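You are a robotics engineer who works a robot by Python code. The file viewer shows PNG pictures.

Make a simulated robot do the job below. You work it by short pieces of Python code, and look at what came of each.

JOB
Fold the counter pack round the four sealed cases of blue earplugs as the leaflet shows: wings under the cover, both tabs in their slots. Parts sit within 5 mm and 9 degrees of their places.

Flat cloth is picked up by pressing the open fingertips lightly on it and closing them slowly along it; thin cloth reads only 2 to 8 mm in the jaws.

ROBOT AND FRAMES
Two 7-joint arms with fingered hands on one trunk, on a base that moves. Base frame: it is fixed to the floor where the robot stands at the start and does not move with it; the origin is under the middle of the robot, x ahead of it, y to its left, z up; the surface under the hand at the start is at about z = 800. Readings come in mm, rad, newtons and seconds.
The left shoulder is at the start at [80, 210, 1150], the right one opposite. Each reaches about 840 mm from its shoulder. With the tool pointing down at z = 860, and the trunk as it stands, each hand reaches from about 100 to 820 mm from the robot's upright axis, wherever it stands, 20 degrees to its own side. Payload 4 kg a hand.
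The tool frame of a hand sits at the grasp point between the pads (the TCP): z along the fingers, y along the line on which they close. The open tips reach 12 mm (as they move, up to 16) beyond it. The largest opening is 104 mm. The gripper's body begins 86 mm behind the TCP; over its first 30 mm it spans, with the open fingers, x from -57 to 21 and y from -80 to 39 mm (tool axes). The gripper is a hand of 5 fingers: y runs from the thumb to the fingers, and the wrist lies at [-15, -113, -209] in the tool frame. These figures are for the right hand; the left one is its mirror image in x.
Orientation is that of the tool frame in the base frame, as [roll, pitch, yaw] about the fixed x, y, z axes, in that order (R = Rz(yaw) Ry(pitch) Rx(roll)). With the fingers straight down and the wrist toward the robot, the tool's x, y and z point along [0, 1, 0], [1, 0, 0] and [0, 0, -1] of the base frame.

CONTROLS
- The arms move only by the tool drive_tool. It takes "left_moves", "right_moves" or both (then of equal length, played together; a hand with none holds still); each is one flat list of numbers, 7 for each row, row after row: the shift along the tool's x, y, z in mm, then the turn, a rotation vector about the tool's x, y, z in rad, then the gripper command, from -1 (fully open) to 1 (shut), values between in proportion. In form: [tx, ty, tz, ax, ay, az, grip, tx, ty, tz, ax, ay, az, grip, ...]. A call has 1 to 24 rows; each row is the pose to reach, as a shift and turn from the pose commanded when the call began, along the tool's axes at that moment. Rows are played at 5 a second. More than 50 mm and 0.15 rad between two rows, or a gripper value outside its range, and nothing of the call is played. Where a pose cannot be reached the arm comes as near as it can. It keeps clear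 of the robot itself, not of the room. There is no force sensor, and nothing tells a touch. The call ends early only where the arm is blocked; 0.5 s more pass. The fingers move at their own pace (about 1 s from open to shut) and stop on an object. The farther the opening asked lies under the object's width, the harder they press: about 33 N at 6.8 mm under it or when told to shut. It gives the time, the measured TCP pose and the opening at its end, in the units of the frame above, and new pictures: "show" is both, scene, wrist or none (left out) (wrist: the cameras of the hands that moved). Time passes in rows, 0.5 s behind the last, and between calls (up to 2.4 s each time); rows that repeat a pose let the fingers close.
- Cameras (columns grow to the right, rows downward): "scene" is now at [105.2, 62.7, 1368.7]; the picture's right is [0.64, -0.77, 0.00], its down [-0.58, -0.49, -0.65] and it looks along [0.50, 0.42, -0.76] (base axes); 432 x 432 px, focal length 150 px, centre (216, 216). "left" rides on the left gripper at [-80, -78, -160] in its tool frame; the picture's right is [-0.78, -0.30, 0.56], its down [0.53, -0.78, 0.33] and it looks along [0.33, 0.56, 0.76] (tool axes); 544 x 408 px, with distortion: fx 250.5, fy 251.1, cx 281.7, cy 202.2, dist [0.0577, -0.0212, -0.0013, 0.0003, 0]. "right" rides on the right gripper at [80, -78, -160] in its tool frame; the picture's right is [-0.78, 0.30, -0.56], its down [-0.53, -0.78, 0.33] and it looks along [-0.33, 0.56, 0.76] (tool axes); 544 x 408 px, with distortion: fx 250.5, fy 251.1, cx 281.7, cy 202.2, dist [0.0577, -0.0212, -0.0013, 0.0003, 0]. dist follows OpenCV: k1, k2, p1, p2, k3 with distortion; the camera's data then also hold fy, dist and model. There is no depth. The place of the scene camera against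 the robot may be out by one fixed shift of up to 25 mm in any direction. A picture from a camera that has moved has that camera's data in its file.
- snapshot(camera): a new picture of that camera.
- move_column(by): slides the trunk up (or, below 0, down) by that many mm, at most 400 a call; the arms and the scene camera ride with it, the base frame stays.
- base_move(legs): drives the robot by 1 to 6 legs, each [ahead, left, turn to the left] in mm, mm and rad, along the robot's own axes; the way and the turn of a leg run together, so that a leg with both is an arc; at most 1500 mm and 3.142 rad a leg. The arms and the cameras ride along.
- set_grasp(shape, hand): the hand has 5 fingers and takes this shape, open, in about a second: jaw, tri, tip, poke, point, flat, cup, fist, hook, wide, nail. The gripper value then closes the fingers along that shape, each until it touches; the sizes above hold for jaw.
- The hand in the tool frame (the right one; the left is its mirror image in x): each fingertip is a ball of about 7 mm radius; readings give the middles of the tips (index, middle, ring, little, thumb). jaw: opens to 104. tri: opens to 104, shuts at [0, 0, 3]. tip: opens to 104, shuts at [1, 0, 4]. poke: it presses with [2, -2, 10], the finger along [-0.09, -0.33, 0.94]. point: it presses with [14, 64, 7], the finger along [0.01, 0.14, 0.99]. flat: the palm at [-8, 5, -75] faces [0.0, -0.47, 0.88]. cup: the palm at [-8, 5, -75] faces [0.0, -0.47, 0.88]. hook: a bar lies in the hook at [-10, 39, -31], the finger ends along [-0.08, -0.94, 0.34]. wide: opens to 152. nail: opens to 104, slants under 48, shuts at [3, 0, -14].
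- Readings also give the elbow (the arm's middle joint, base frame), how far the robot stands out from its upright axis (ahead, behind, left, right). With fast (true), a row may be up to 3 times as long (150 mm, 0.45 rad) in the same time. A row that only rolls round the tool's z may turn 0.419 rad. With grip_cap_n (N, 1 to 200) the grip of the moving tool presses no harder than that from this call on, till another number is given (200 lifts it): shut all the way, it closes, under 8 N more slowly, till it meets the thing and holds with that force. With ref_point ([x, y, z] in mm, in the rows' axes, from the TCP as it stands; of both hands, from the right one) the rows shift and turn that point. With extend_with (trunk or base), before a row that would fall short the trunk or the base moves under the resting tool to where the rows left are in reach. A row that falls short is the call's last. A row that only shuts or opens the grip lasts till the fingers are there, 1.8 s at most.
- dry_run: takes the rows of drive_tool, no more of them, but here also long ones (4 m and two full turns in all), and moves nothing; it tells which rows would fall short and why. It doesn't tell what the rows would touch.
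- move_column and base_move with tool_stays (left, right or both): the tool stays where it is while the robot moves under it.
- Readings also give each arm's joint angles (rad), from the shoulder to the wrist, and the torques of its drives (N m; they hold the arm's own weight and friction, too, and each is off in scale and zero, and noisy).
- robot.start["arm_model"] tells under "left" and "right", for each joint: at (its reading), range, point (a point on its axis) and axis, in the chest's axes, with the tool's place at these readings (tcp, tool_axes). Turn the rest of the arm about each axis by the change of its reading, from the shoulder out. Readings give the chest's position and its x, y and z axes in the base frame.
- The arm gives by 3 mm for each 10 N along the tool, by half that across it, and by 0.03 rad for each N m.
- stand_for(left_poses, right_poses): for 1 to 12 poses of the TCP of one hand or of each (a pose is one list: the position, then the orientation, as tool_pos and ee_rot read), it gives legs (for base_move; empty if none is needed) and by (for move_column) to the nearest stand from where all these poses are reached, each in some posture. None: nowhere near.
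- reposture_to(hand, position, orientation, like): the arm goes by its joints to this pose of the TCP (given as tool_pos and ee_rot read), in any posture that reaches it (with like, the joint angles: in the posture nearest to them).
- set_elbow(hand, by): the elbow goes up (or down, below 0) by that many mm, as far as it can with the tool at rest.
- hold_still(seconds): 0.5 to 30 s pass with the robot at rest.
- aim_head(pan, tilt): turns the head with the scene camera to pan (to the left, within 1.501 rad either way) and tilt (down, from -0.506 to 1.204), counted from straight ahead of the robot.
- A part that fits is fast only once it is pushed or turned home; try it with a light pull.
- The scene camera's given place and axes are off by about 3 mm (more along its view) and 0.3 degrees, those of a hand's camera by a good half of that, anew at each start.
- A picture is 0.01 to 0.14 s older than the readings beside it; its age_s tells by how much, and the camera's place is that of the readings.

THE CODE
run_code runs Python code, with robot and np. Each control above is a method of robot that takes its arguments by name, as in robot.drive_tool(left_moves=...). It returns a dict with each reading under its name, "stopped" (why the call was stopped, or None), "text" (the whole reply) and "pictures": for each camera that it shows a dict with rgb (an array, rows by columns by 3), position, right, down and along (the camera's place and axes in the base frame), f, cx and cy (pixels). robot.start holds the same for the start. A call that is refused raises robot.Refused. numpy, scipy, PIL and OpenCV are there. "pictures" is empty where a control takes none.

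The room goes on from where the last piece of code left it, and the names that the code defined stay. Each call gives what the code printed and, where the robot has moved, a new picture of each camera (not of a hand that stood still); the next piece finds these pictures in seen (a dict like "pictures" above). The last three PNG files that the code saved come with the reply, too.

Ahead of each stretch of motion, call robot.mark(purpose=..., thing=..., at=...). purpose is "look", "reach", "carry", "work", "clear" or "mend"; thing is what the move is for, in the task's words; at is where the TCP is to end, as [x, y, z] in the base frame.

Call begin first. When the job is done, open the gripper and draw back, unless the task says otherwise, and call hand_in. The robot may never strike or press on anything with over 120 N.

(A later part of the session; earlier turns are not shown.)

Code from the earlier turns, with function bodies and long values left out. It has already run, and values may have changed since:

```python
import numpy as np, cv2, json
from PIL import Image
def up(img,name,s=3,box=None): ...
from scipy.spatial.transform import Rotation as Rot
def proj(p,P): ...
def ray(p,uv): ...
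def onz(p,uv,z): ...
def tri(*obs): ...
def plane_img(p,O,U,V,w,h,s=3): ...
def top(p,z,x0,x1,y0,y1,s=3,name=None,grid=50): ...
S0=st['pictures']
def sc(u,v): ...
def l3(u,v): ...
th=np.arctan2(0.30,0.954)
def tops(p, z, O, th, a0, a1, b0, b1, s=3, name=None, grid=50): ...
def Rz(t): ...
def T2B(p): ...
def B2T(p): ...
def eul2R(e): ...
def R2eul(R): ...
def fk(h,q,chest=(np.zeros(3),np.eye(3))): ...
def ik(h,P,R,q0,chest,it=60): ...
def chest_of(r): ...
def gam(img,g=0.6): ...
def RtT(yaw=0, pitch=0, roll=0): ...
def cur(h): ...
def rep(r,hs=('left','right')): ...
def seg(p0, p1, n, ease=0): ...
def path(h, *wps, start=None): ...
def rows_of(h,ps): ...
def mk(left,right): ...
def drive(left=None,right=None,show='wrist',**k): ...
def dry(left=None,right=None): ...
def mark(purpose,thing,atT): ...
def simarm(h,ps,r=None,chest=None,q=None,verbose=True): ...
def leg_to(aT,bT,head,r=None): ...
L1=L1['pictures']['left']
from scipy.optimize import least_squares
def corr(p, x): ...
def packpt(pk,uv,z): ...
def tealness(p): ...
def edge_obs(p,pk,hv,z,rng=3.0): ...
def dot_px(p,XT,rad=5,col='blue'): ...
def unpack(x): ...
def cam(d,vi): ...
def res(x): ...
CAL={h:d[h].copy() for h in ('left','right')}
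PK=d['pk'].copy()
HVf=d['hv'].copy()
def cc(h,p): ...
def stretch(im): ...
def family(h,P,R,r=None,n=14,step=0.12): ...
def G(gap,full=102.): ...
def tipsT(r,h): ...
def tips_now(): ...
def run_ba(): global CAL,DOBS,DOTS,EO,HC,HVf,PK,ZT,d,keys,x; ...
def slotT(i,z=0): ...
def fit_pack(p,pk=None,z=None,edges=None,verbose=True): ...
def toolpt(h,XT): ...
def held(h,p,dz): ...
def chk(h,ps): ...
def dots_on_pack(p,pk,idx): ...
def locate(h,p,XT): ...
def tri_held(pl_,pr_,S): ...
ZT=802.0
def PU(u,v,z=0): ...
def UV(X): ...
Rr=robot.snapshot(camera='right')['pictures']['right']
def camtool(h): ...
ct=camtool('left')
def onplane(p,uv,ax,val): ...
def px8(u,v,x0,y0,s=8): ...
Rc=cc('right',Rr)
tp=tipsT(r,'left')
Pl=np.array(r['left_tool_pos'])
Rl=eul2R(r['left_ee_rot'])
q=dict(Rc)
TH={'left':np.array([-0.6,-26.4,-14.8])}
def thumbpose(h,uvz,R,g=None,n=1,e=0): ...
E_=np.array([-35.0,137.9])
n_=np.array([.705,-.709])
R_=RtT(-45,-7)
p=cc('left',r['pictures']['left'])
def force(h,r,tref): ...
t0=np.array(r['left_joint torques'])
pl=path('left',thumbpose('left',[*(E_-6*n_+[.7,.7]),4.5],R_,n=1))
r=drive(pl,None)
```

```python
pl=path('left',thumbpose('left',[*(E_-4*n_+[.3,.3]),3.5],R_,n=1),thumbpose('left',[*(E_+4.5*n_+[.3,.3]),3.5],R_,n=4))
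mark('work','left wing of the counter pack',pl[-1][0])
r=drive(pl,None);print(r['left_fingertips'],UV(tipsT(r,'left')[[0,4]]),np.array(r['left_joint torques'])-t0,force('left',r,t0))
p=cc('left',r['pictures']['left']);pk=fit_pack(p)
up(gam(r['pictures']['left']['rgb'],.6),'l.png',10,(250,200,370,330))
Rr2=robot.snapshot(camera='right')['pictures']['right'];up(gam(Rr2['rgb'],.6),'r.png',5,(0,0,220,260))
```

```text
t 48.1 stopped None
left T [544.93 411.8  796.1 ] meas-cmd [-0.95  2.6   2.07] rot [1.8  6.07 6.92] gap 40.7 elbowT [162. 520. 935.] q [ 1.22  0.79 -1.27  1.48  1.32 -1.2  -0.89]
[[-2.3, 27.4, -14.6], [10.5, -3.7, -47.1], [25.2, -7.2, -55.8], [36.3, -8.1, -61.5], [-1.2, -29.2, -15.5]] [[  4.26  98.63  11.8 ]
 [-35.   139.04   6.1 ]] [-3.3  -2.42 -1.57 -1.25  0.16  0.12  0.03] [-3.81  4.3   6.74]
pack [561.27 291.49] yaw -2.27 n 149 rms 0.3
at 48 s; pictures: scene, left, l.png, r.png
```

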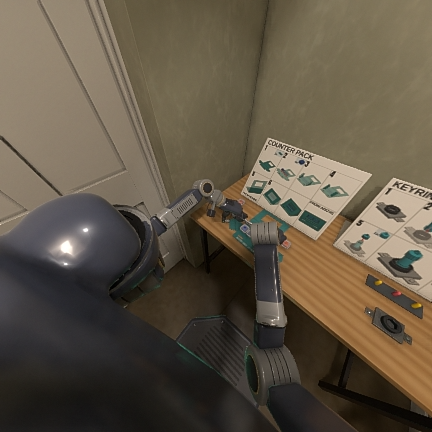

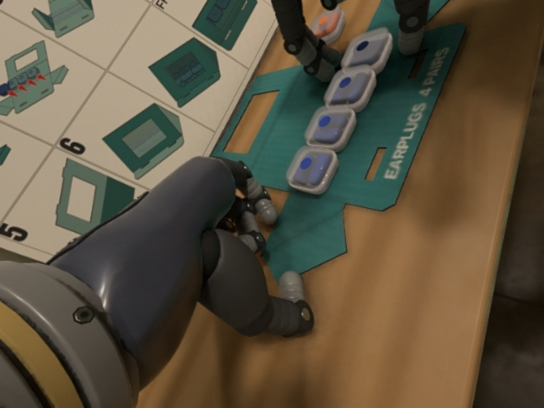

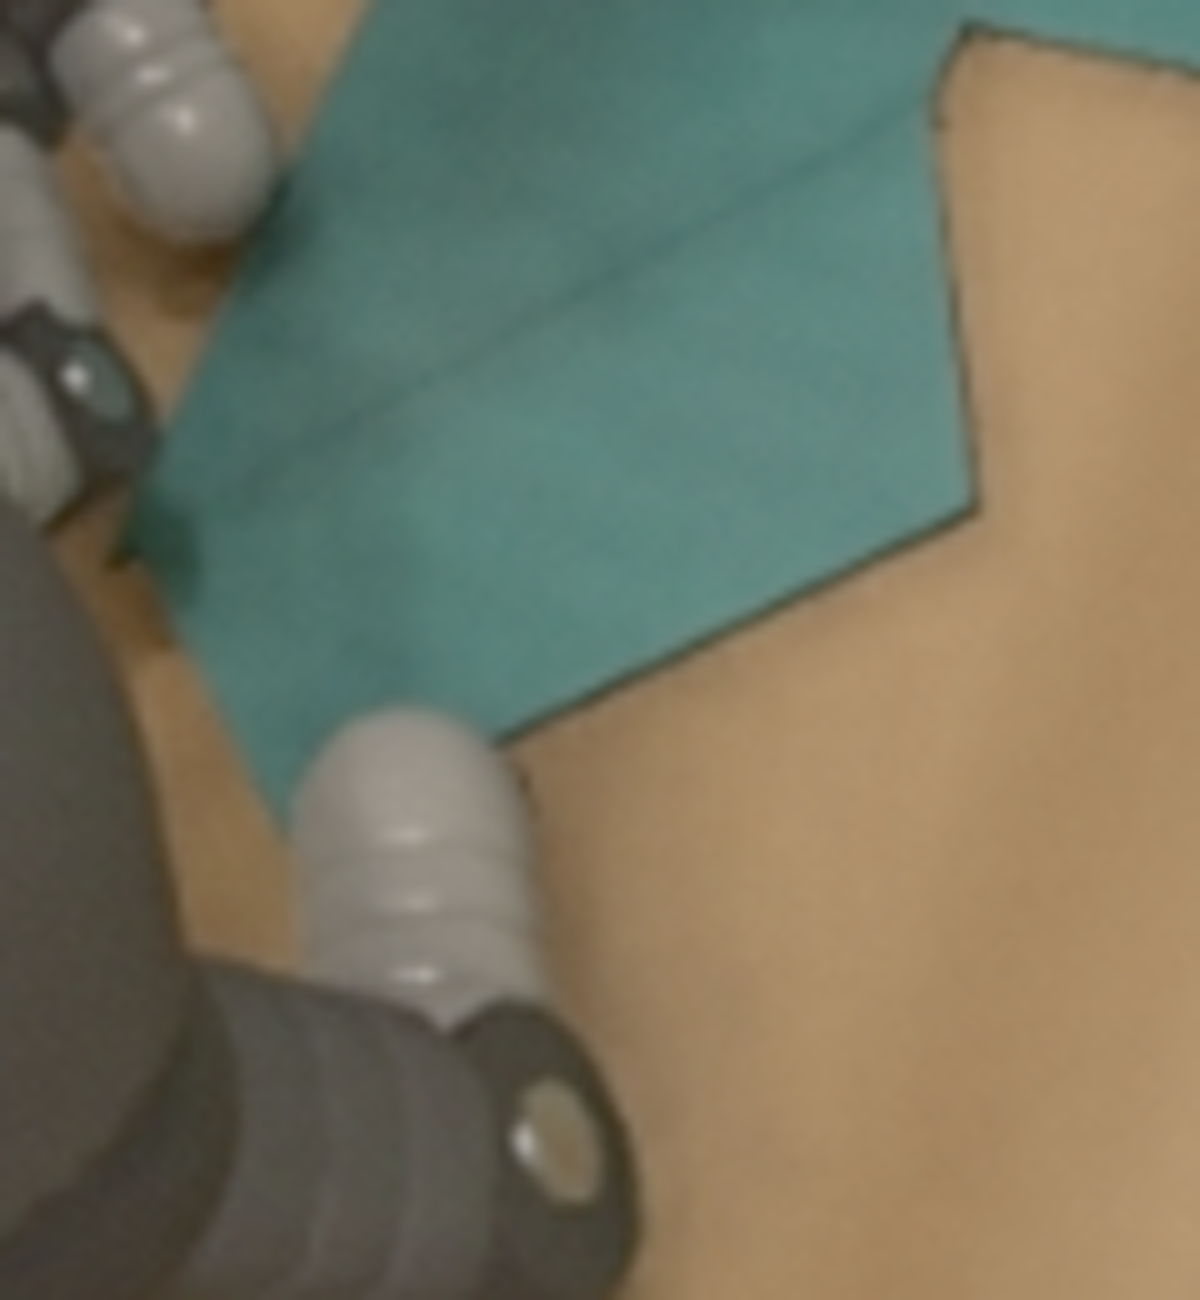

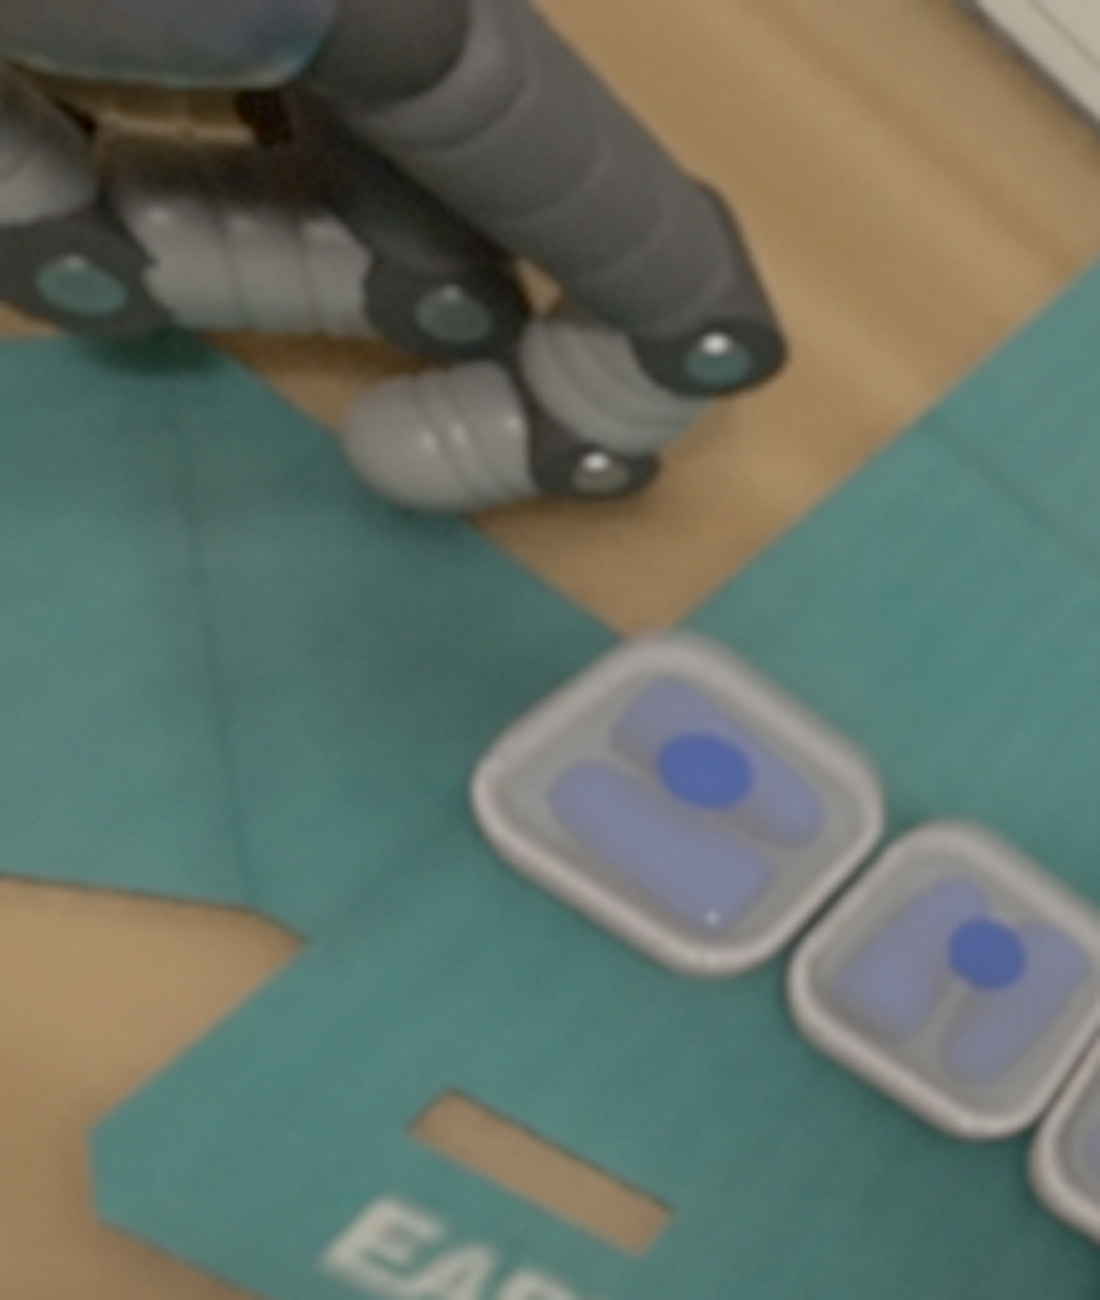

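```python
r9=r
for xx in(-5,-6.2,-7.5): print('thumb nail corner',onplane(ct,px8(526,782,250,200,10),0,xx),' hub',onplane(ct,px8(562,1142,250,200,10),0,xx-2.5))
for k,(u,v) in enumerate([(150,275),(200,293),(232,288)]):
    print('index nail',[onplane(q,px8(u,v,0,0,5),0,xx) for xx in(-7.5,)])
print(tri((ct,px8(467,468,220,160)),(q,px8(150,275,0,0,5))))
pL=r9['pictures']['left']
def sharp(im,k=1.2):
    b=cv2.GaussianBlur(im.astype(float),(0,0),1.2);return np.clip(im+k*(im-b),0,255).astype(np.uint8)
def avg(h,n=8): 
    ps=[robot.snapshot(camera=h)['pictures'][h] for i in range(n)];p=dict(ps[-1]);p['rgb']=np.mean([x['rgb'] for x in ps],0).round().astype(np.uint8)
    print('pose spread',np.std([x['position'] for x in ps],0),'pix spread',np.std([x['rgb'] for x in ps],0).mean());return p
pa=avg('left',4)
up(gam(sharp(pa['rgb']),.6),'l.png',24,(270,255,320,305))
up(gam(sharp(Rr['rgb']),.6),'r.png',16,(0,0,90,70))
up(gam(sharp(L1['rgb']),.6),'s.png',20,(295,305,345,355))
```

```text
thumb nail corner [ -5.   -25.36  -3.78]  hub [ -7.5  -50.21 -20.93]
thumb nail corner [ -6.2  -26.19  -6.29]  hub [ -8.7  -50.66 -23.24]
thumb nail corner [ -7.5  -27.1   -9.01]  hub [-10.   -51.15 -25.75]
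index nail [array([ -7.5 ,  25.57, -10.67])]
index nail [array([-7.5 , 28.3 , -8.92])]
index nail [array([-7.5 , 30.66, -9.66])]
(array([-4.16, 24.83, -6.82]), [array([-0.22, -0.02]), array([-0.04,  0.43])])
pose spread [0. 0. 0.] pix spread 2.424122460620119
at 48 s; pictures: l.png, r.png, s.png
```

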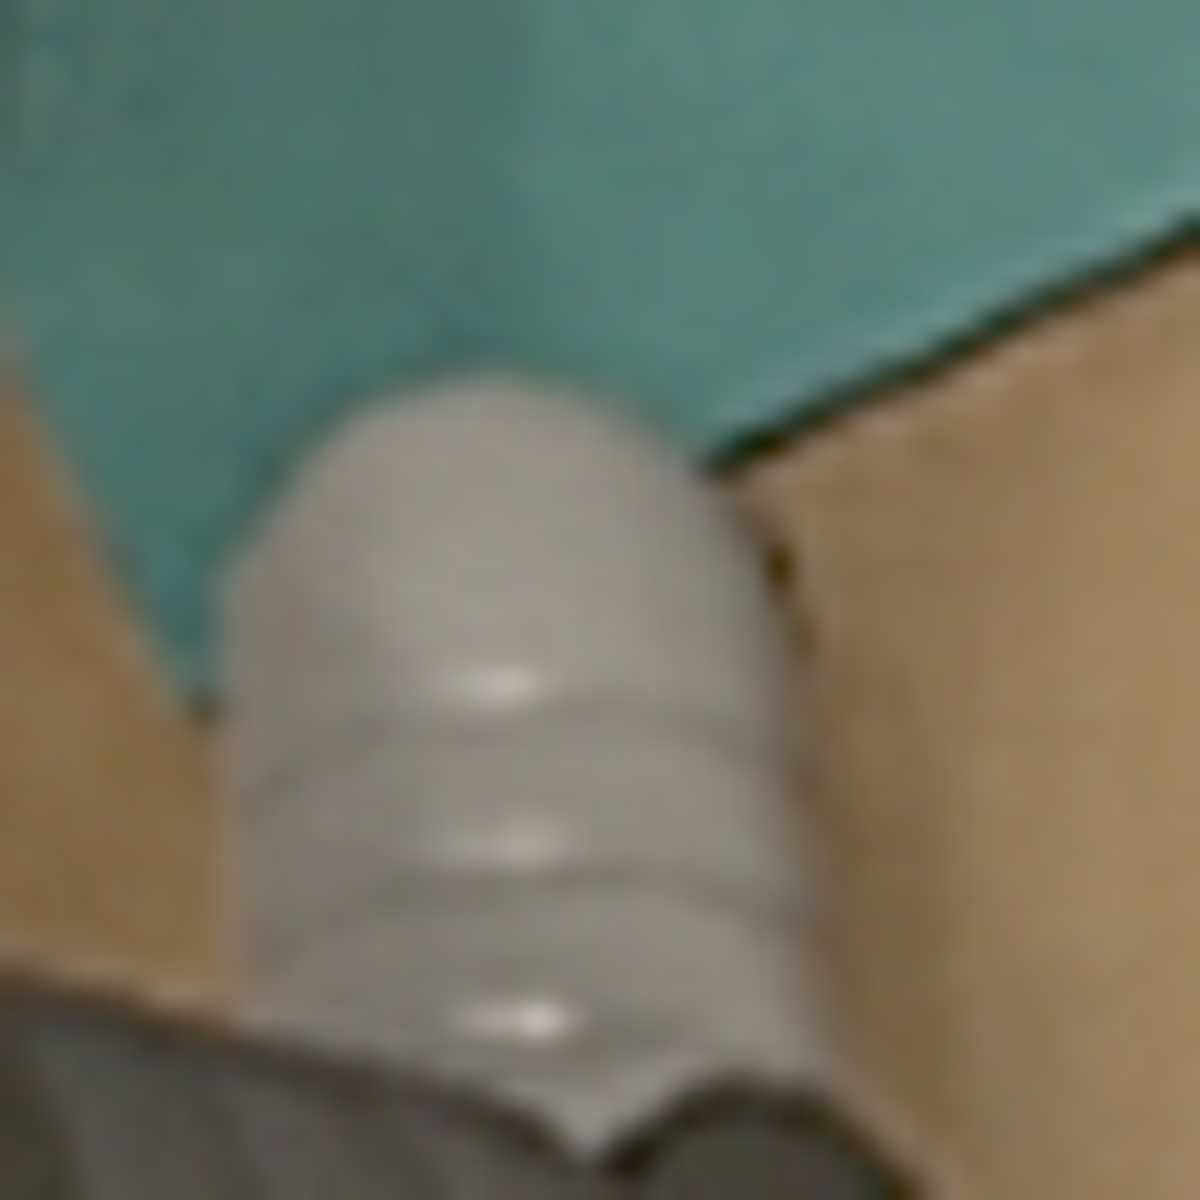

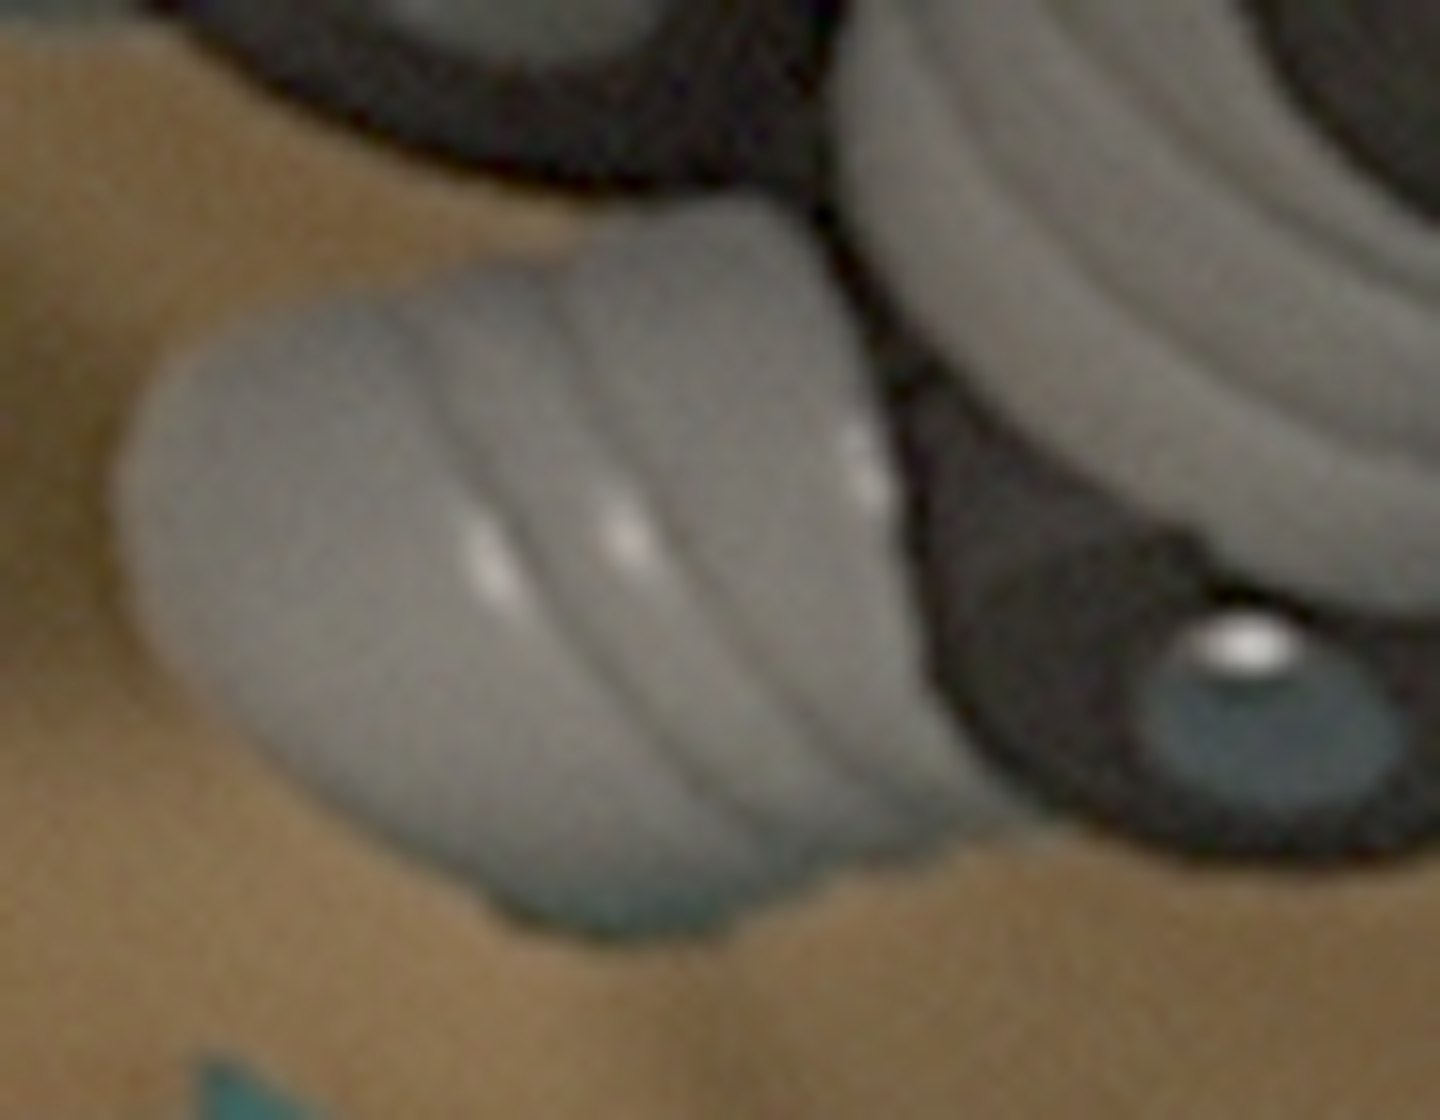

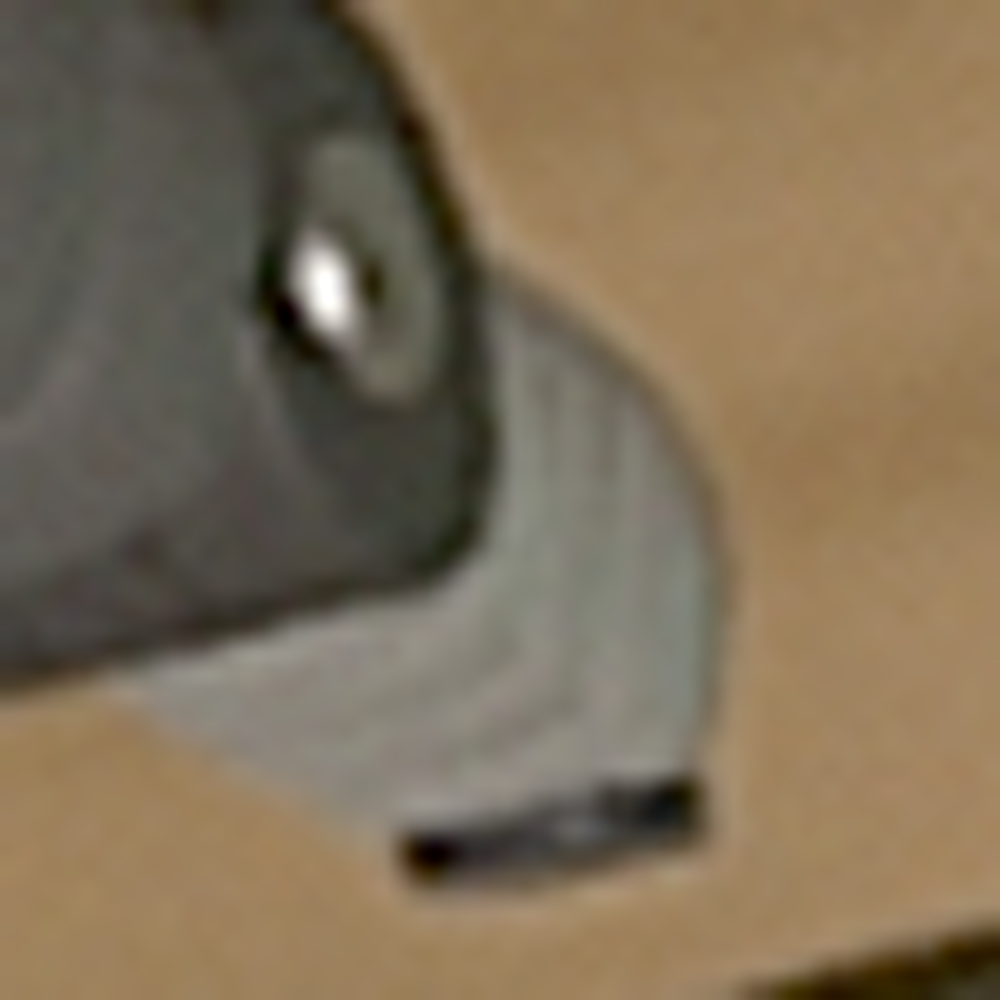

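```python
def fit_pack_z(p,pk=None,edges=None,t=1.0):
    k=np.r_[PK if pk is None else pk,ZT]
    for it in range(3):
        E=edge_obs(p,k[:3],HVf,k[3]+.6,4 if it<2 else 3)
        if edges is not None: E=E[[ (int(e[0]),int(e[2])) in edges for e in E]]
        i,j=E[:,0].astype(int),E[:,1].astype(int);X=HVf[i]+(HVf[j]-HVf[i])*E[:,3:4];X[:,1]*=E[:,2]
        f=lambda k:((proj(p,packpt(k[:3],X,k[3]+t*(1-E[:,8])))-E[:,4:6])*E[:,6:8]).sum(1)/.4
        s=least_squares(f,k,loss='soft_l1');k=s.x
    print('pack',k[:2],'yaw',round(k[2]*57.3,2),'z',round(k[3],2),'n',len(E),'rms',round(np.sqrt(np.mean(s.fun**2))*.4,2));return k
k=fit_pack_z(cc('left',pa),pk)
p=cc('left',pa);print('table under camera',p['position'][2]-k[3])
Rl=eul2R(r9['left_ee_rot'])
# everything relative to the camera: thumb tip from the nominal mount
tipw=p['position']+Rl@(np.array([-1.2,-29.0,-15.2])-ct['position']);print('tip over table',tipw[2]-k[3])
A=onz(p,px8(200,712,270,255,24),k[3]+.5);B=onz(p,px8(1200,232,270,255,24),k[3]+.5);e=(B-A)/np.linalg.norm(B-A)
nn=np.cross(e,[0,0,1]);print('edge ahead of tip',abs((A-tipw)@nn),'corner beside tip',(A-tipw)@e)
Nc=onz(p,px8(780,565,270,255,24),k[3]+.5);print('nail corner on table: ahead',((Nc-tipw)@nn)*np.sign((A-tipw)@nn),'beside',(Nc-tipw)@e)
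kk=fit_pack_z(cc('right',Rr2),pk);pr_=cc('right',Rr2);Rr_=eul2R(r9['right_ee_rot'])
for tp in np.array(r9['right_fingertips'])[[0,1,4]]: print('right tip over table',(pr_['position']+Rr_@(tp-camtool('right')['position']))[2]-kk[3])
print('leaflet foot',[B2T(onz(pr_,u,ZT)) for u in ((196,2),(300,103))])
a=tops(dict(p,rgb=gam(p['rgb'],.7)),ZT,[0,0],th,400,740,130,480,4,'s.png',20)
```

```text
pack [561.39 291.53] yaw -2.73 z 801.25 n 151 rms 0.2
table under camera 146.62313444256677
tip over table 7.102435336277381
edge ahead of tip 6.6856993386681145 corner beside tip -14.521607359415096
nail corner on table: ahead 3.1932733617885036 beside 5.432089233876136
pack [559.21 289.98] yaw -2.73 z 802.1 n 156 rms 0.17
right tip over table 7.852117179658649
right tip over table 7.57089550272633
right tip over table 7.95001264555242
leaflet foot [array([722.19, 401.07, 802.  ]), array([716.05, 265.63, 802.  ])]
at 48 s; pictures: s.png
```

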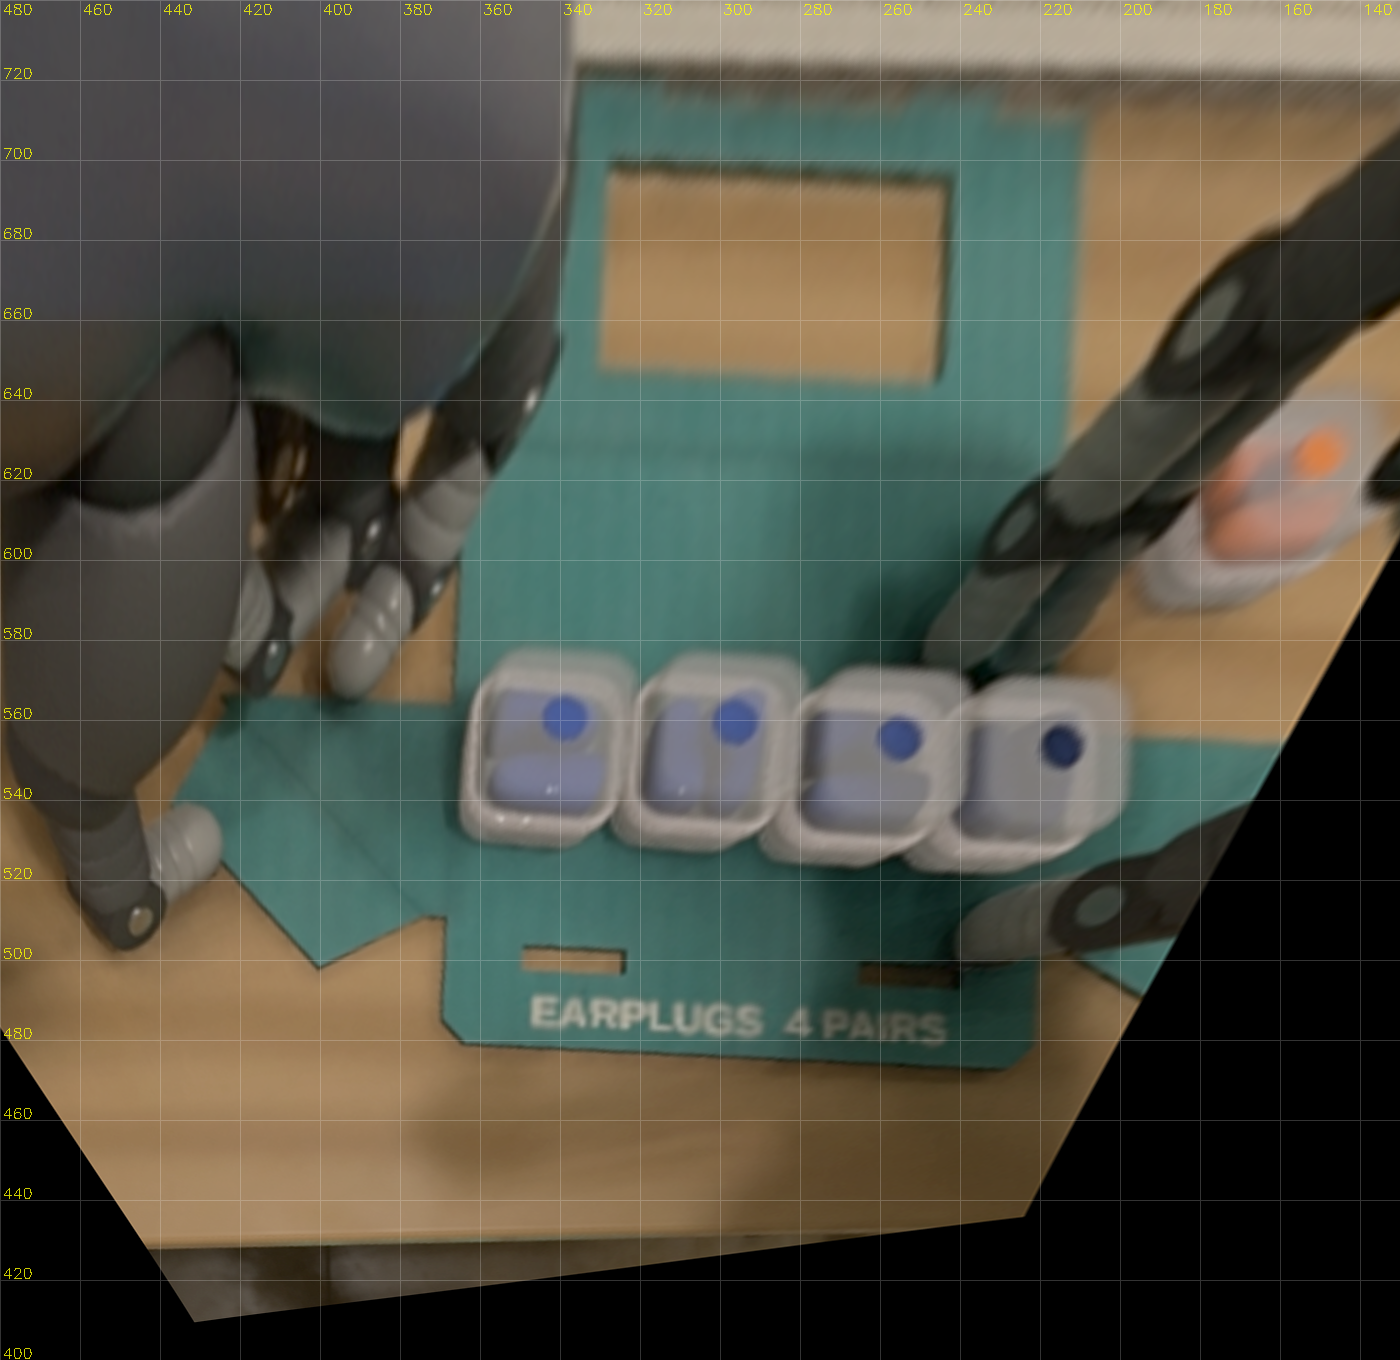

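```python
PK0=PK.copy();PK=np.array([561.0,291.3,np.radians(-2.73)])
MID=np.array([-1.6,-0.7,-14.7])
def midpose(uvz,R,g=None,n=1,e=0): return (PU(*uvz)-R@MID,R,g,n,e)
R_=RtT(-34.7,0);C_=np.array([-16.1,129.5])
pl=path('left',midpose([*C_,14],R_,n=2),midpose([*C_,9],R_,n=1),midpose([*C_,4.7],R_,n=2));pl=[(a,b,G(46,104)) for a,b,c in pl]
pl=[(cur('left')[0]+[-2,2,5],cur('left')[1],G(46,104))]+pl;chk('left',pl)
mark('mend','left wing of the counter pack',pl[-1][0])
r=drive(pl,None,grip_cap_n=6);print(r['left_fingertips'],UV(tipsT(r,'left')[[0,4]]),np.array(r['left_joint torques'])-t0,force('left',r,t0))
p=cc('left',r['pictures']['left']);k=fit_pack_z(p)
up(gam(r['pictures']['left']['rgb'],.6),'l.png',9,(235,180,365,325))
Rr2=robot.snapshot(camera='right')['pictures']['right'];up(gam(Rr2['rgb'],.6),'r.png',5,(0,0,220,260))
```

```text
left 6 rows, max step 8.2 mm 0.109 rad
t 49.9 stopped None
left T [552.08 422.55 793.6 ] meas-cmd [-0.49  0.21  1.6 ] rot [-0.18  3.27  5.16] gap 44.9 elbowT [172. 528. 943.] q [ 1.19  0.83 -1.31  1.51  1.15 -1.18 -0.59]
[[-1.8, 29.7, -13.5], [10.5, -3.7, -47.1], [25.2, -7.2, -55.8], [36.3, -8.1, -61.5], [-1.3, -31.0, -14.9]] [[  9.22 113.55   5.03]
 [-42.17 145.85   6.58]] [-1.18  0.06 -0.57 -2.12 -0.39 -0.29  0.  ] [-0.65 -0.6   4.6 ]
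pack [561.43 290.44] yaw -2.55 z 801.21 n 183 rms 0.17
at 50 s; pictures: scene, left, l.png, r.png
```

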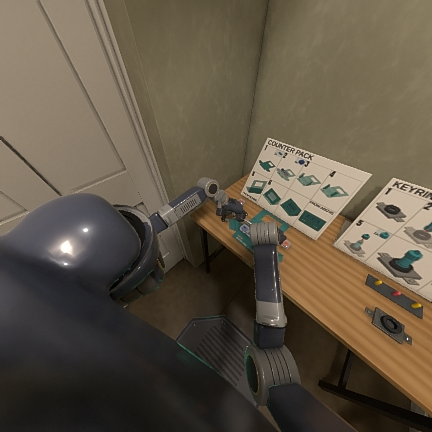

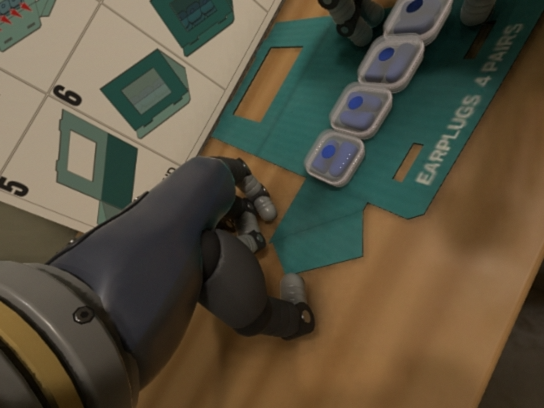

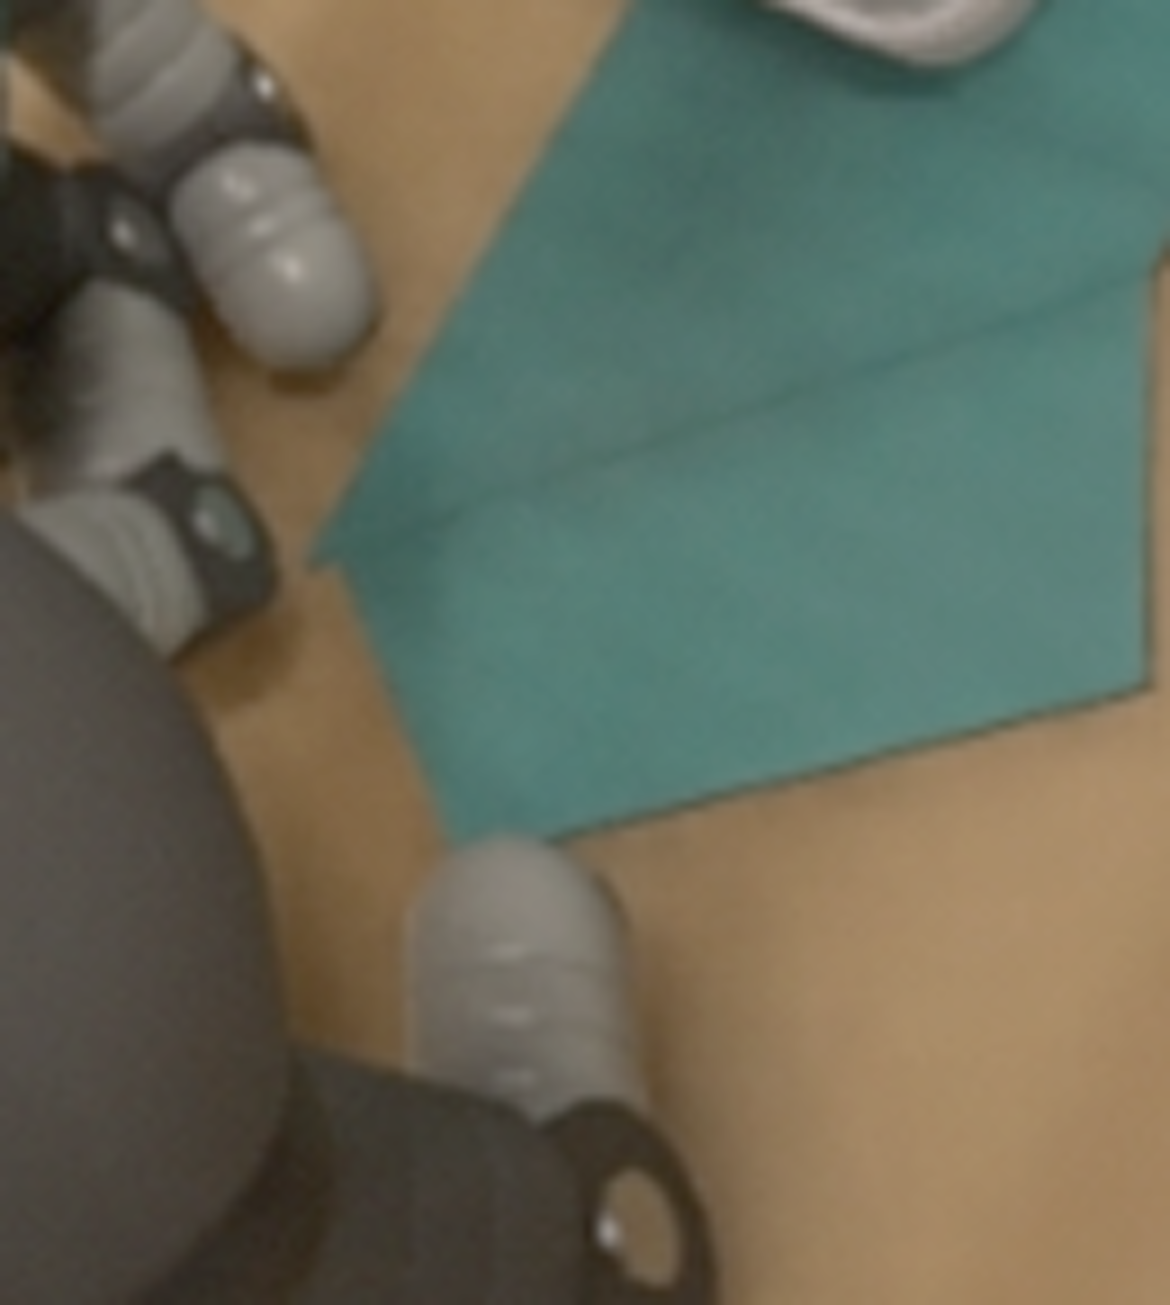

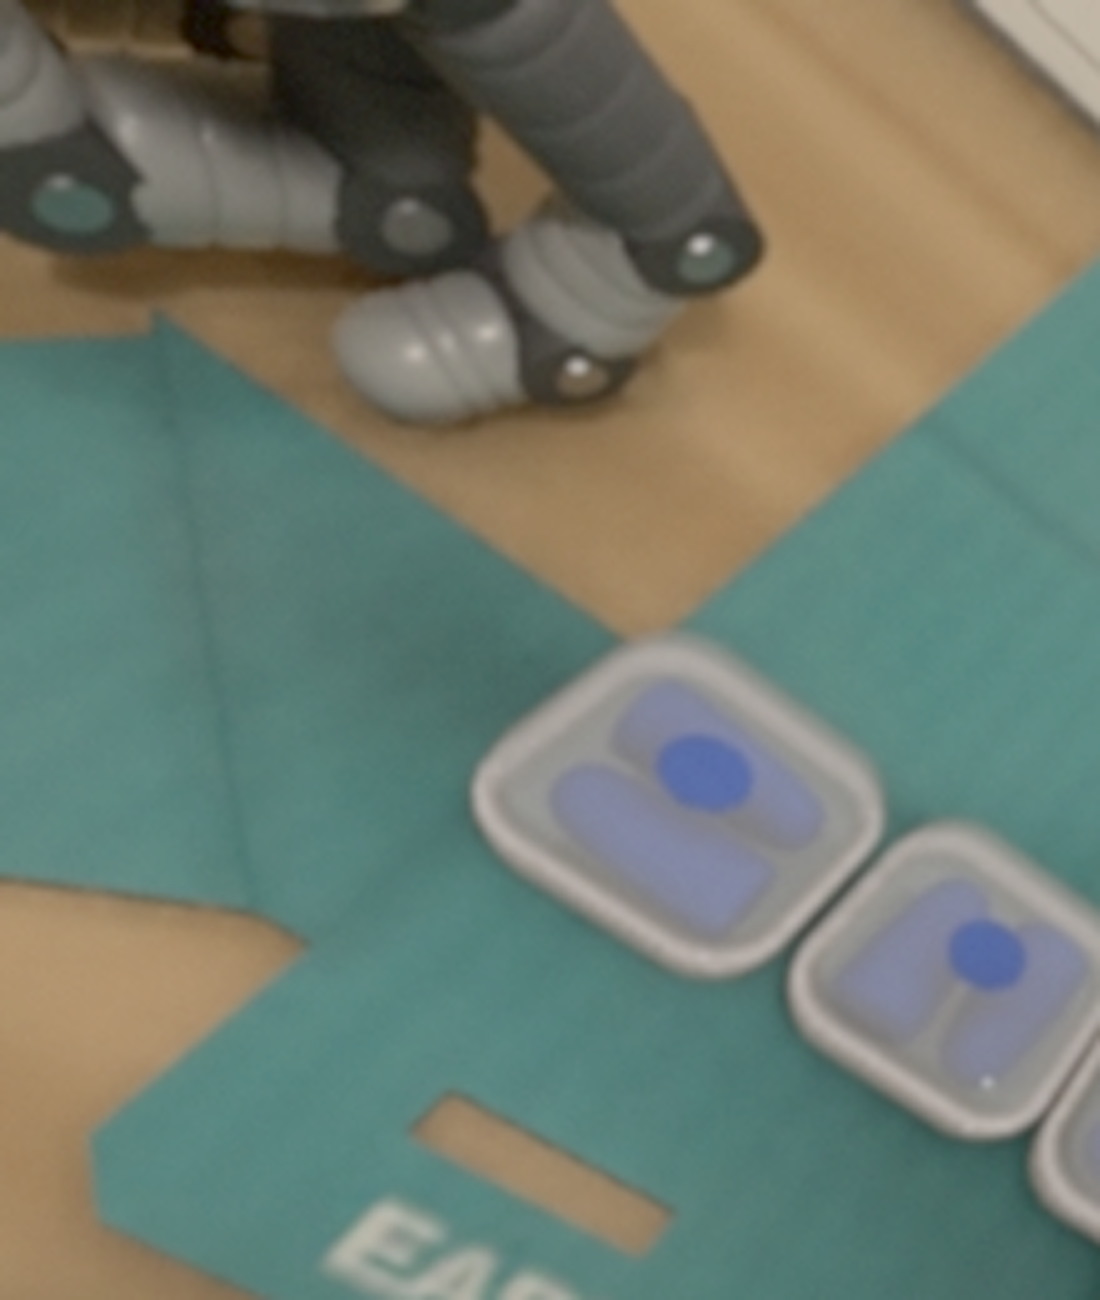

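```python
R_=RtT(-34.7,-1)
pl=path('left',midpose([*C_,3.3],R_,n=1),(None,None,1.0,1))
mark('work','left wing of the counter pack',pl[-1][0])
r=drive(pl,None,grip_cap_n=6);print(r['left_fingertips'],UV(tipsT(r,'left')[[0,4]]),np.array(r['left_joint torques'])-t0,force('left',r,t0))
p=cc('left',r['pictures']['left']);k=fit_pack_z(p)
up(gam(r['pictures']['left']['rgb'],.6),'l.png',9,(235,180,365,325))
Rr2=robot.snapshot(camera='right')['pictures']['right'];up(gam(Rr2['rgb'],.6),'r.png',5,(0,0,220,260))
```

```text
t 50.8 stopped None
left T [552.04 423.08 793.4 ] meas-cmd [-0.74  0.89  2.79] rot [-3.32  5.76  4.15] gap 36.5 elbowT [172. 527. 944.] q [ 1.2   0.82 -1.3   1.51  1.16 -1.17 -0.61]
[[-2.4, 22.5, -14.6], [10.5, -3.7, -47.1], [25.2, -7.2, -55.8], [36.3, -8.1, -61.5], [-1.0, -27.2, -15.4]] [[  2.51 117.52   6.34]
 [-39.03 144.85   6.41]] [-1.41 -0.83 -0.88 -2.7  -0.46 -0.17 -0.07] [-2.19 -0.09  6.97]
pack [560.5  289.47] yaw -2.62 z 800.65 n 178 rms 0.18
at 51 s; pictures: scene, left, l.png, r.png
```

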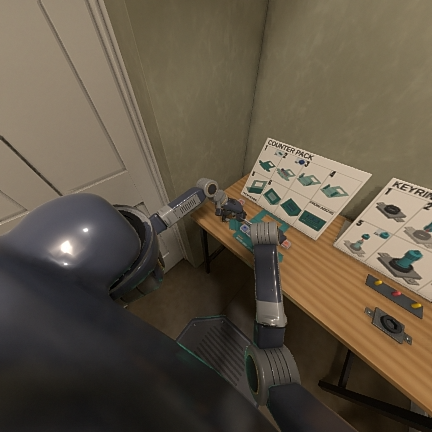

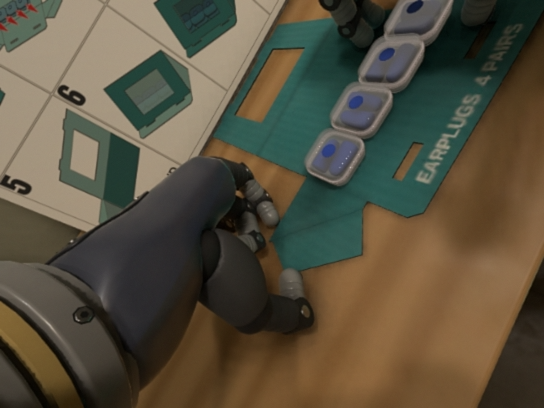

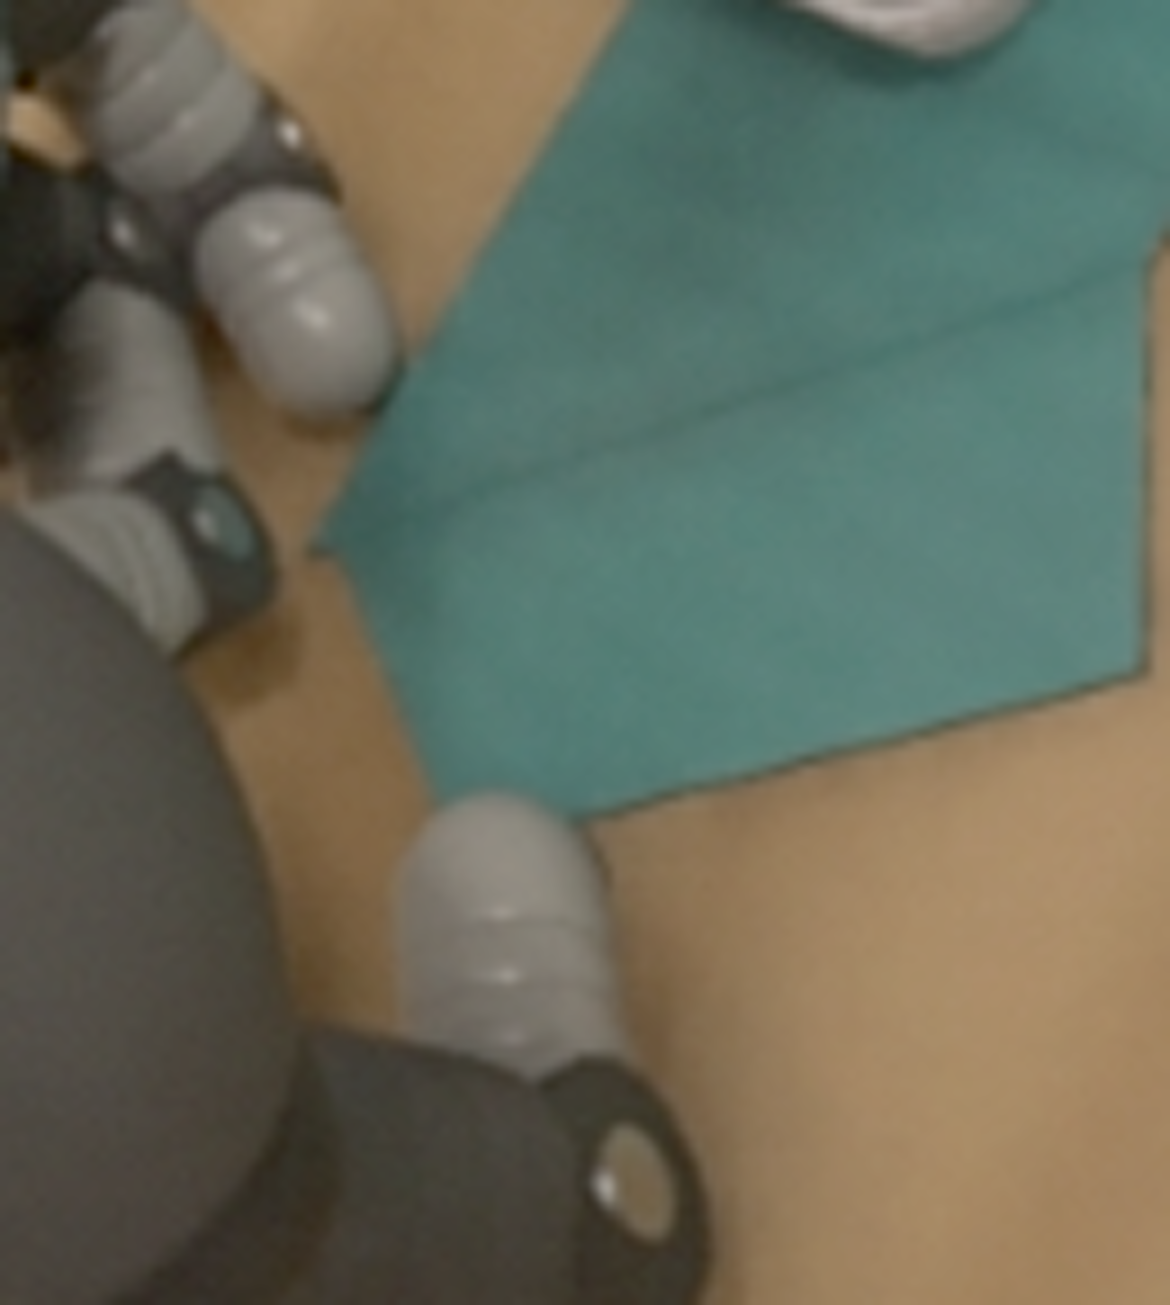

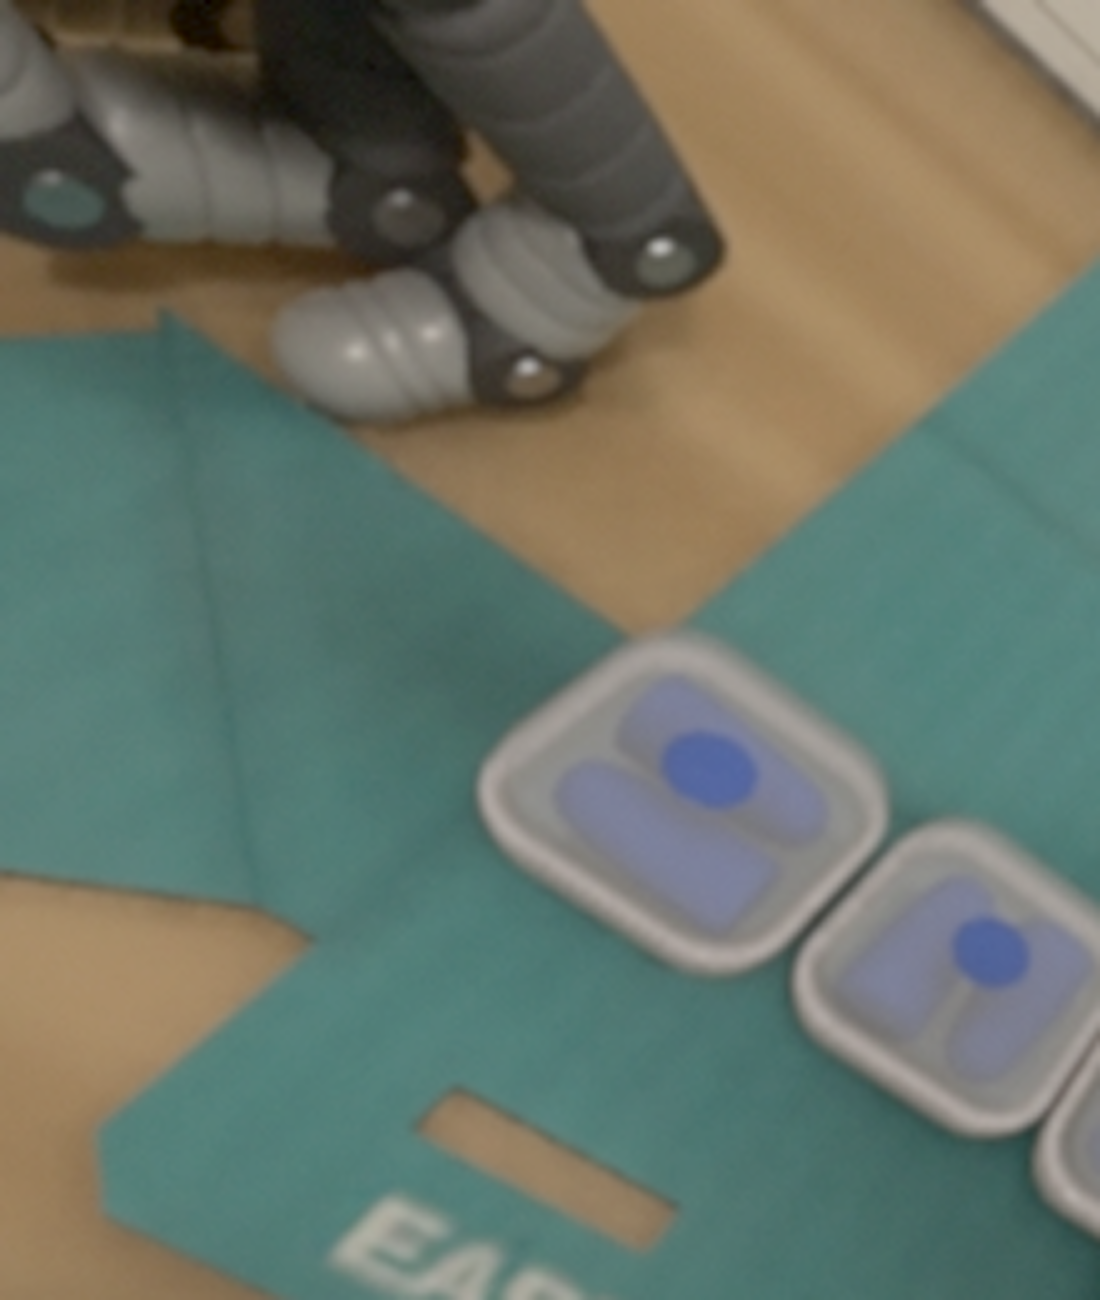

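```python
def rotu(X,thd,sg=1,v0=74.5,z0=0.0):
    X=np.array(X,float);c=np.array([0,sg*v0,z0]);return Rot.from_rotvec([sg*np.radians(thd),0,0]).apply(X-c)+c
def minrot(a,b):
    a=a/np.linalg.norm(a);b=b/np.linalg.norm(b);ax=np.cross(a,b);s=np.linalg.norm(ax)
    return np.eye(3) if s<1e-9 else Rot.from_rotvec(ax/s*np.arctan2(s,a@b)).as_matrix()
Tc=np.array([-33.5,139,-1.]);Ic=np.array([-0.9,119,-1.])
P0,R0,_=cur('left');P0=P0+[0,0,2.5]
def pinch_arc(thd,P0,R0,Tc,Ic,sg=1):
    a0,b0=PU(*Tc),PU(*Ic);a,b=PU(*rotu(Tc,thd,sg,z0=-1)),PU(*rotu(Ic,thd,sg,z0=-1));Q=minrot(b0-a0,b-a)
    return ((a+b)/2+Q@(P0-(a0+b0)/2),Q@R0,1.0)
GL=(P0.copy(),R0.copy(),Tc,Ic)
pl=[pinch_arc(t,*GL) for t in (1,4,9,14)];chk('left',pl)
print('left cam',pl[-1][0]+pl[-1][1]@[-80,-78,-160],'right cam',cur('right')[0]+cur('right')[1]@[80,-78,-160])
mark('work','left side of the counter pack',pl[-1][0])
r=drive(pl,None);print(r['left_fingertips'],UV(tipsT(r,'left')[[0,4]]),np.array(r['left_joint torques'])-t0,force('left',r,t0))
up(gam(r['pictures']['left']['rgb'],.6),'l.png',6,(220,130,420,340))
Rr2=robot.snapshot(camera='right')['pictures']['right'];up(gam(Rr2['rgb'],.6),'r.png',5,(0,0,220,260))
```

```text
left 4 rows, max step 4.7 mm 0.046 rad
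left cam [457.37 388.36 973.73] right cam [459.69 318.94 970.  ]
t 52.1 stopped None
left T [550.71 421.51 807.6 ] meas-cmd [-1.14  0.34  1.44] rot [-3.11  2.31  7.86] gap 32.3 elbowT [195. 537. 960.] q [ 1.11  0.92 -1.29  1.5   1.12 -1.26 -0.47]
[[-2.4, 22.5, -14.6], [8.8, -2.1, -57.7], [24.9, -6.5, -64.2], [35.9, -5.7, -68.9], [-0.9, -24.3, -15.1]] [[  2.91 115.3   17.66]
 [-36.24 140.37  23.27]] [-2.41  0.69  0.01 -0.46  0.25 -0.07  0.  ] [0.05 1.02 0.39]
at 52 s; pictures: scene, left, l.png, r.png
```

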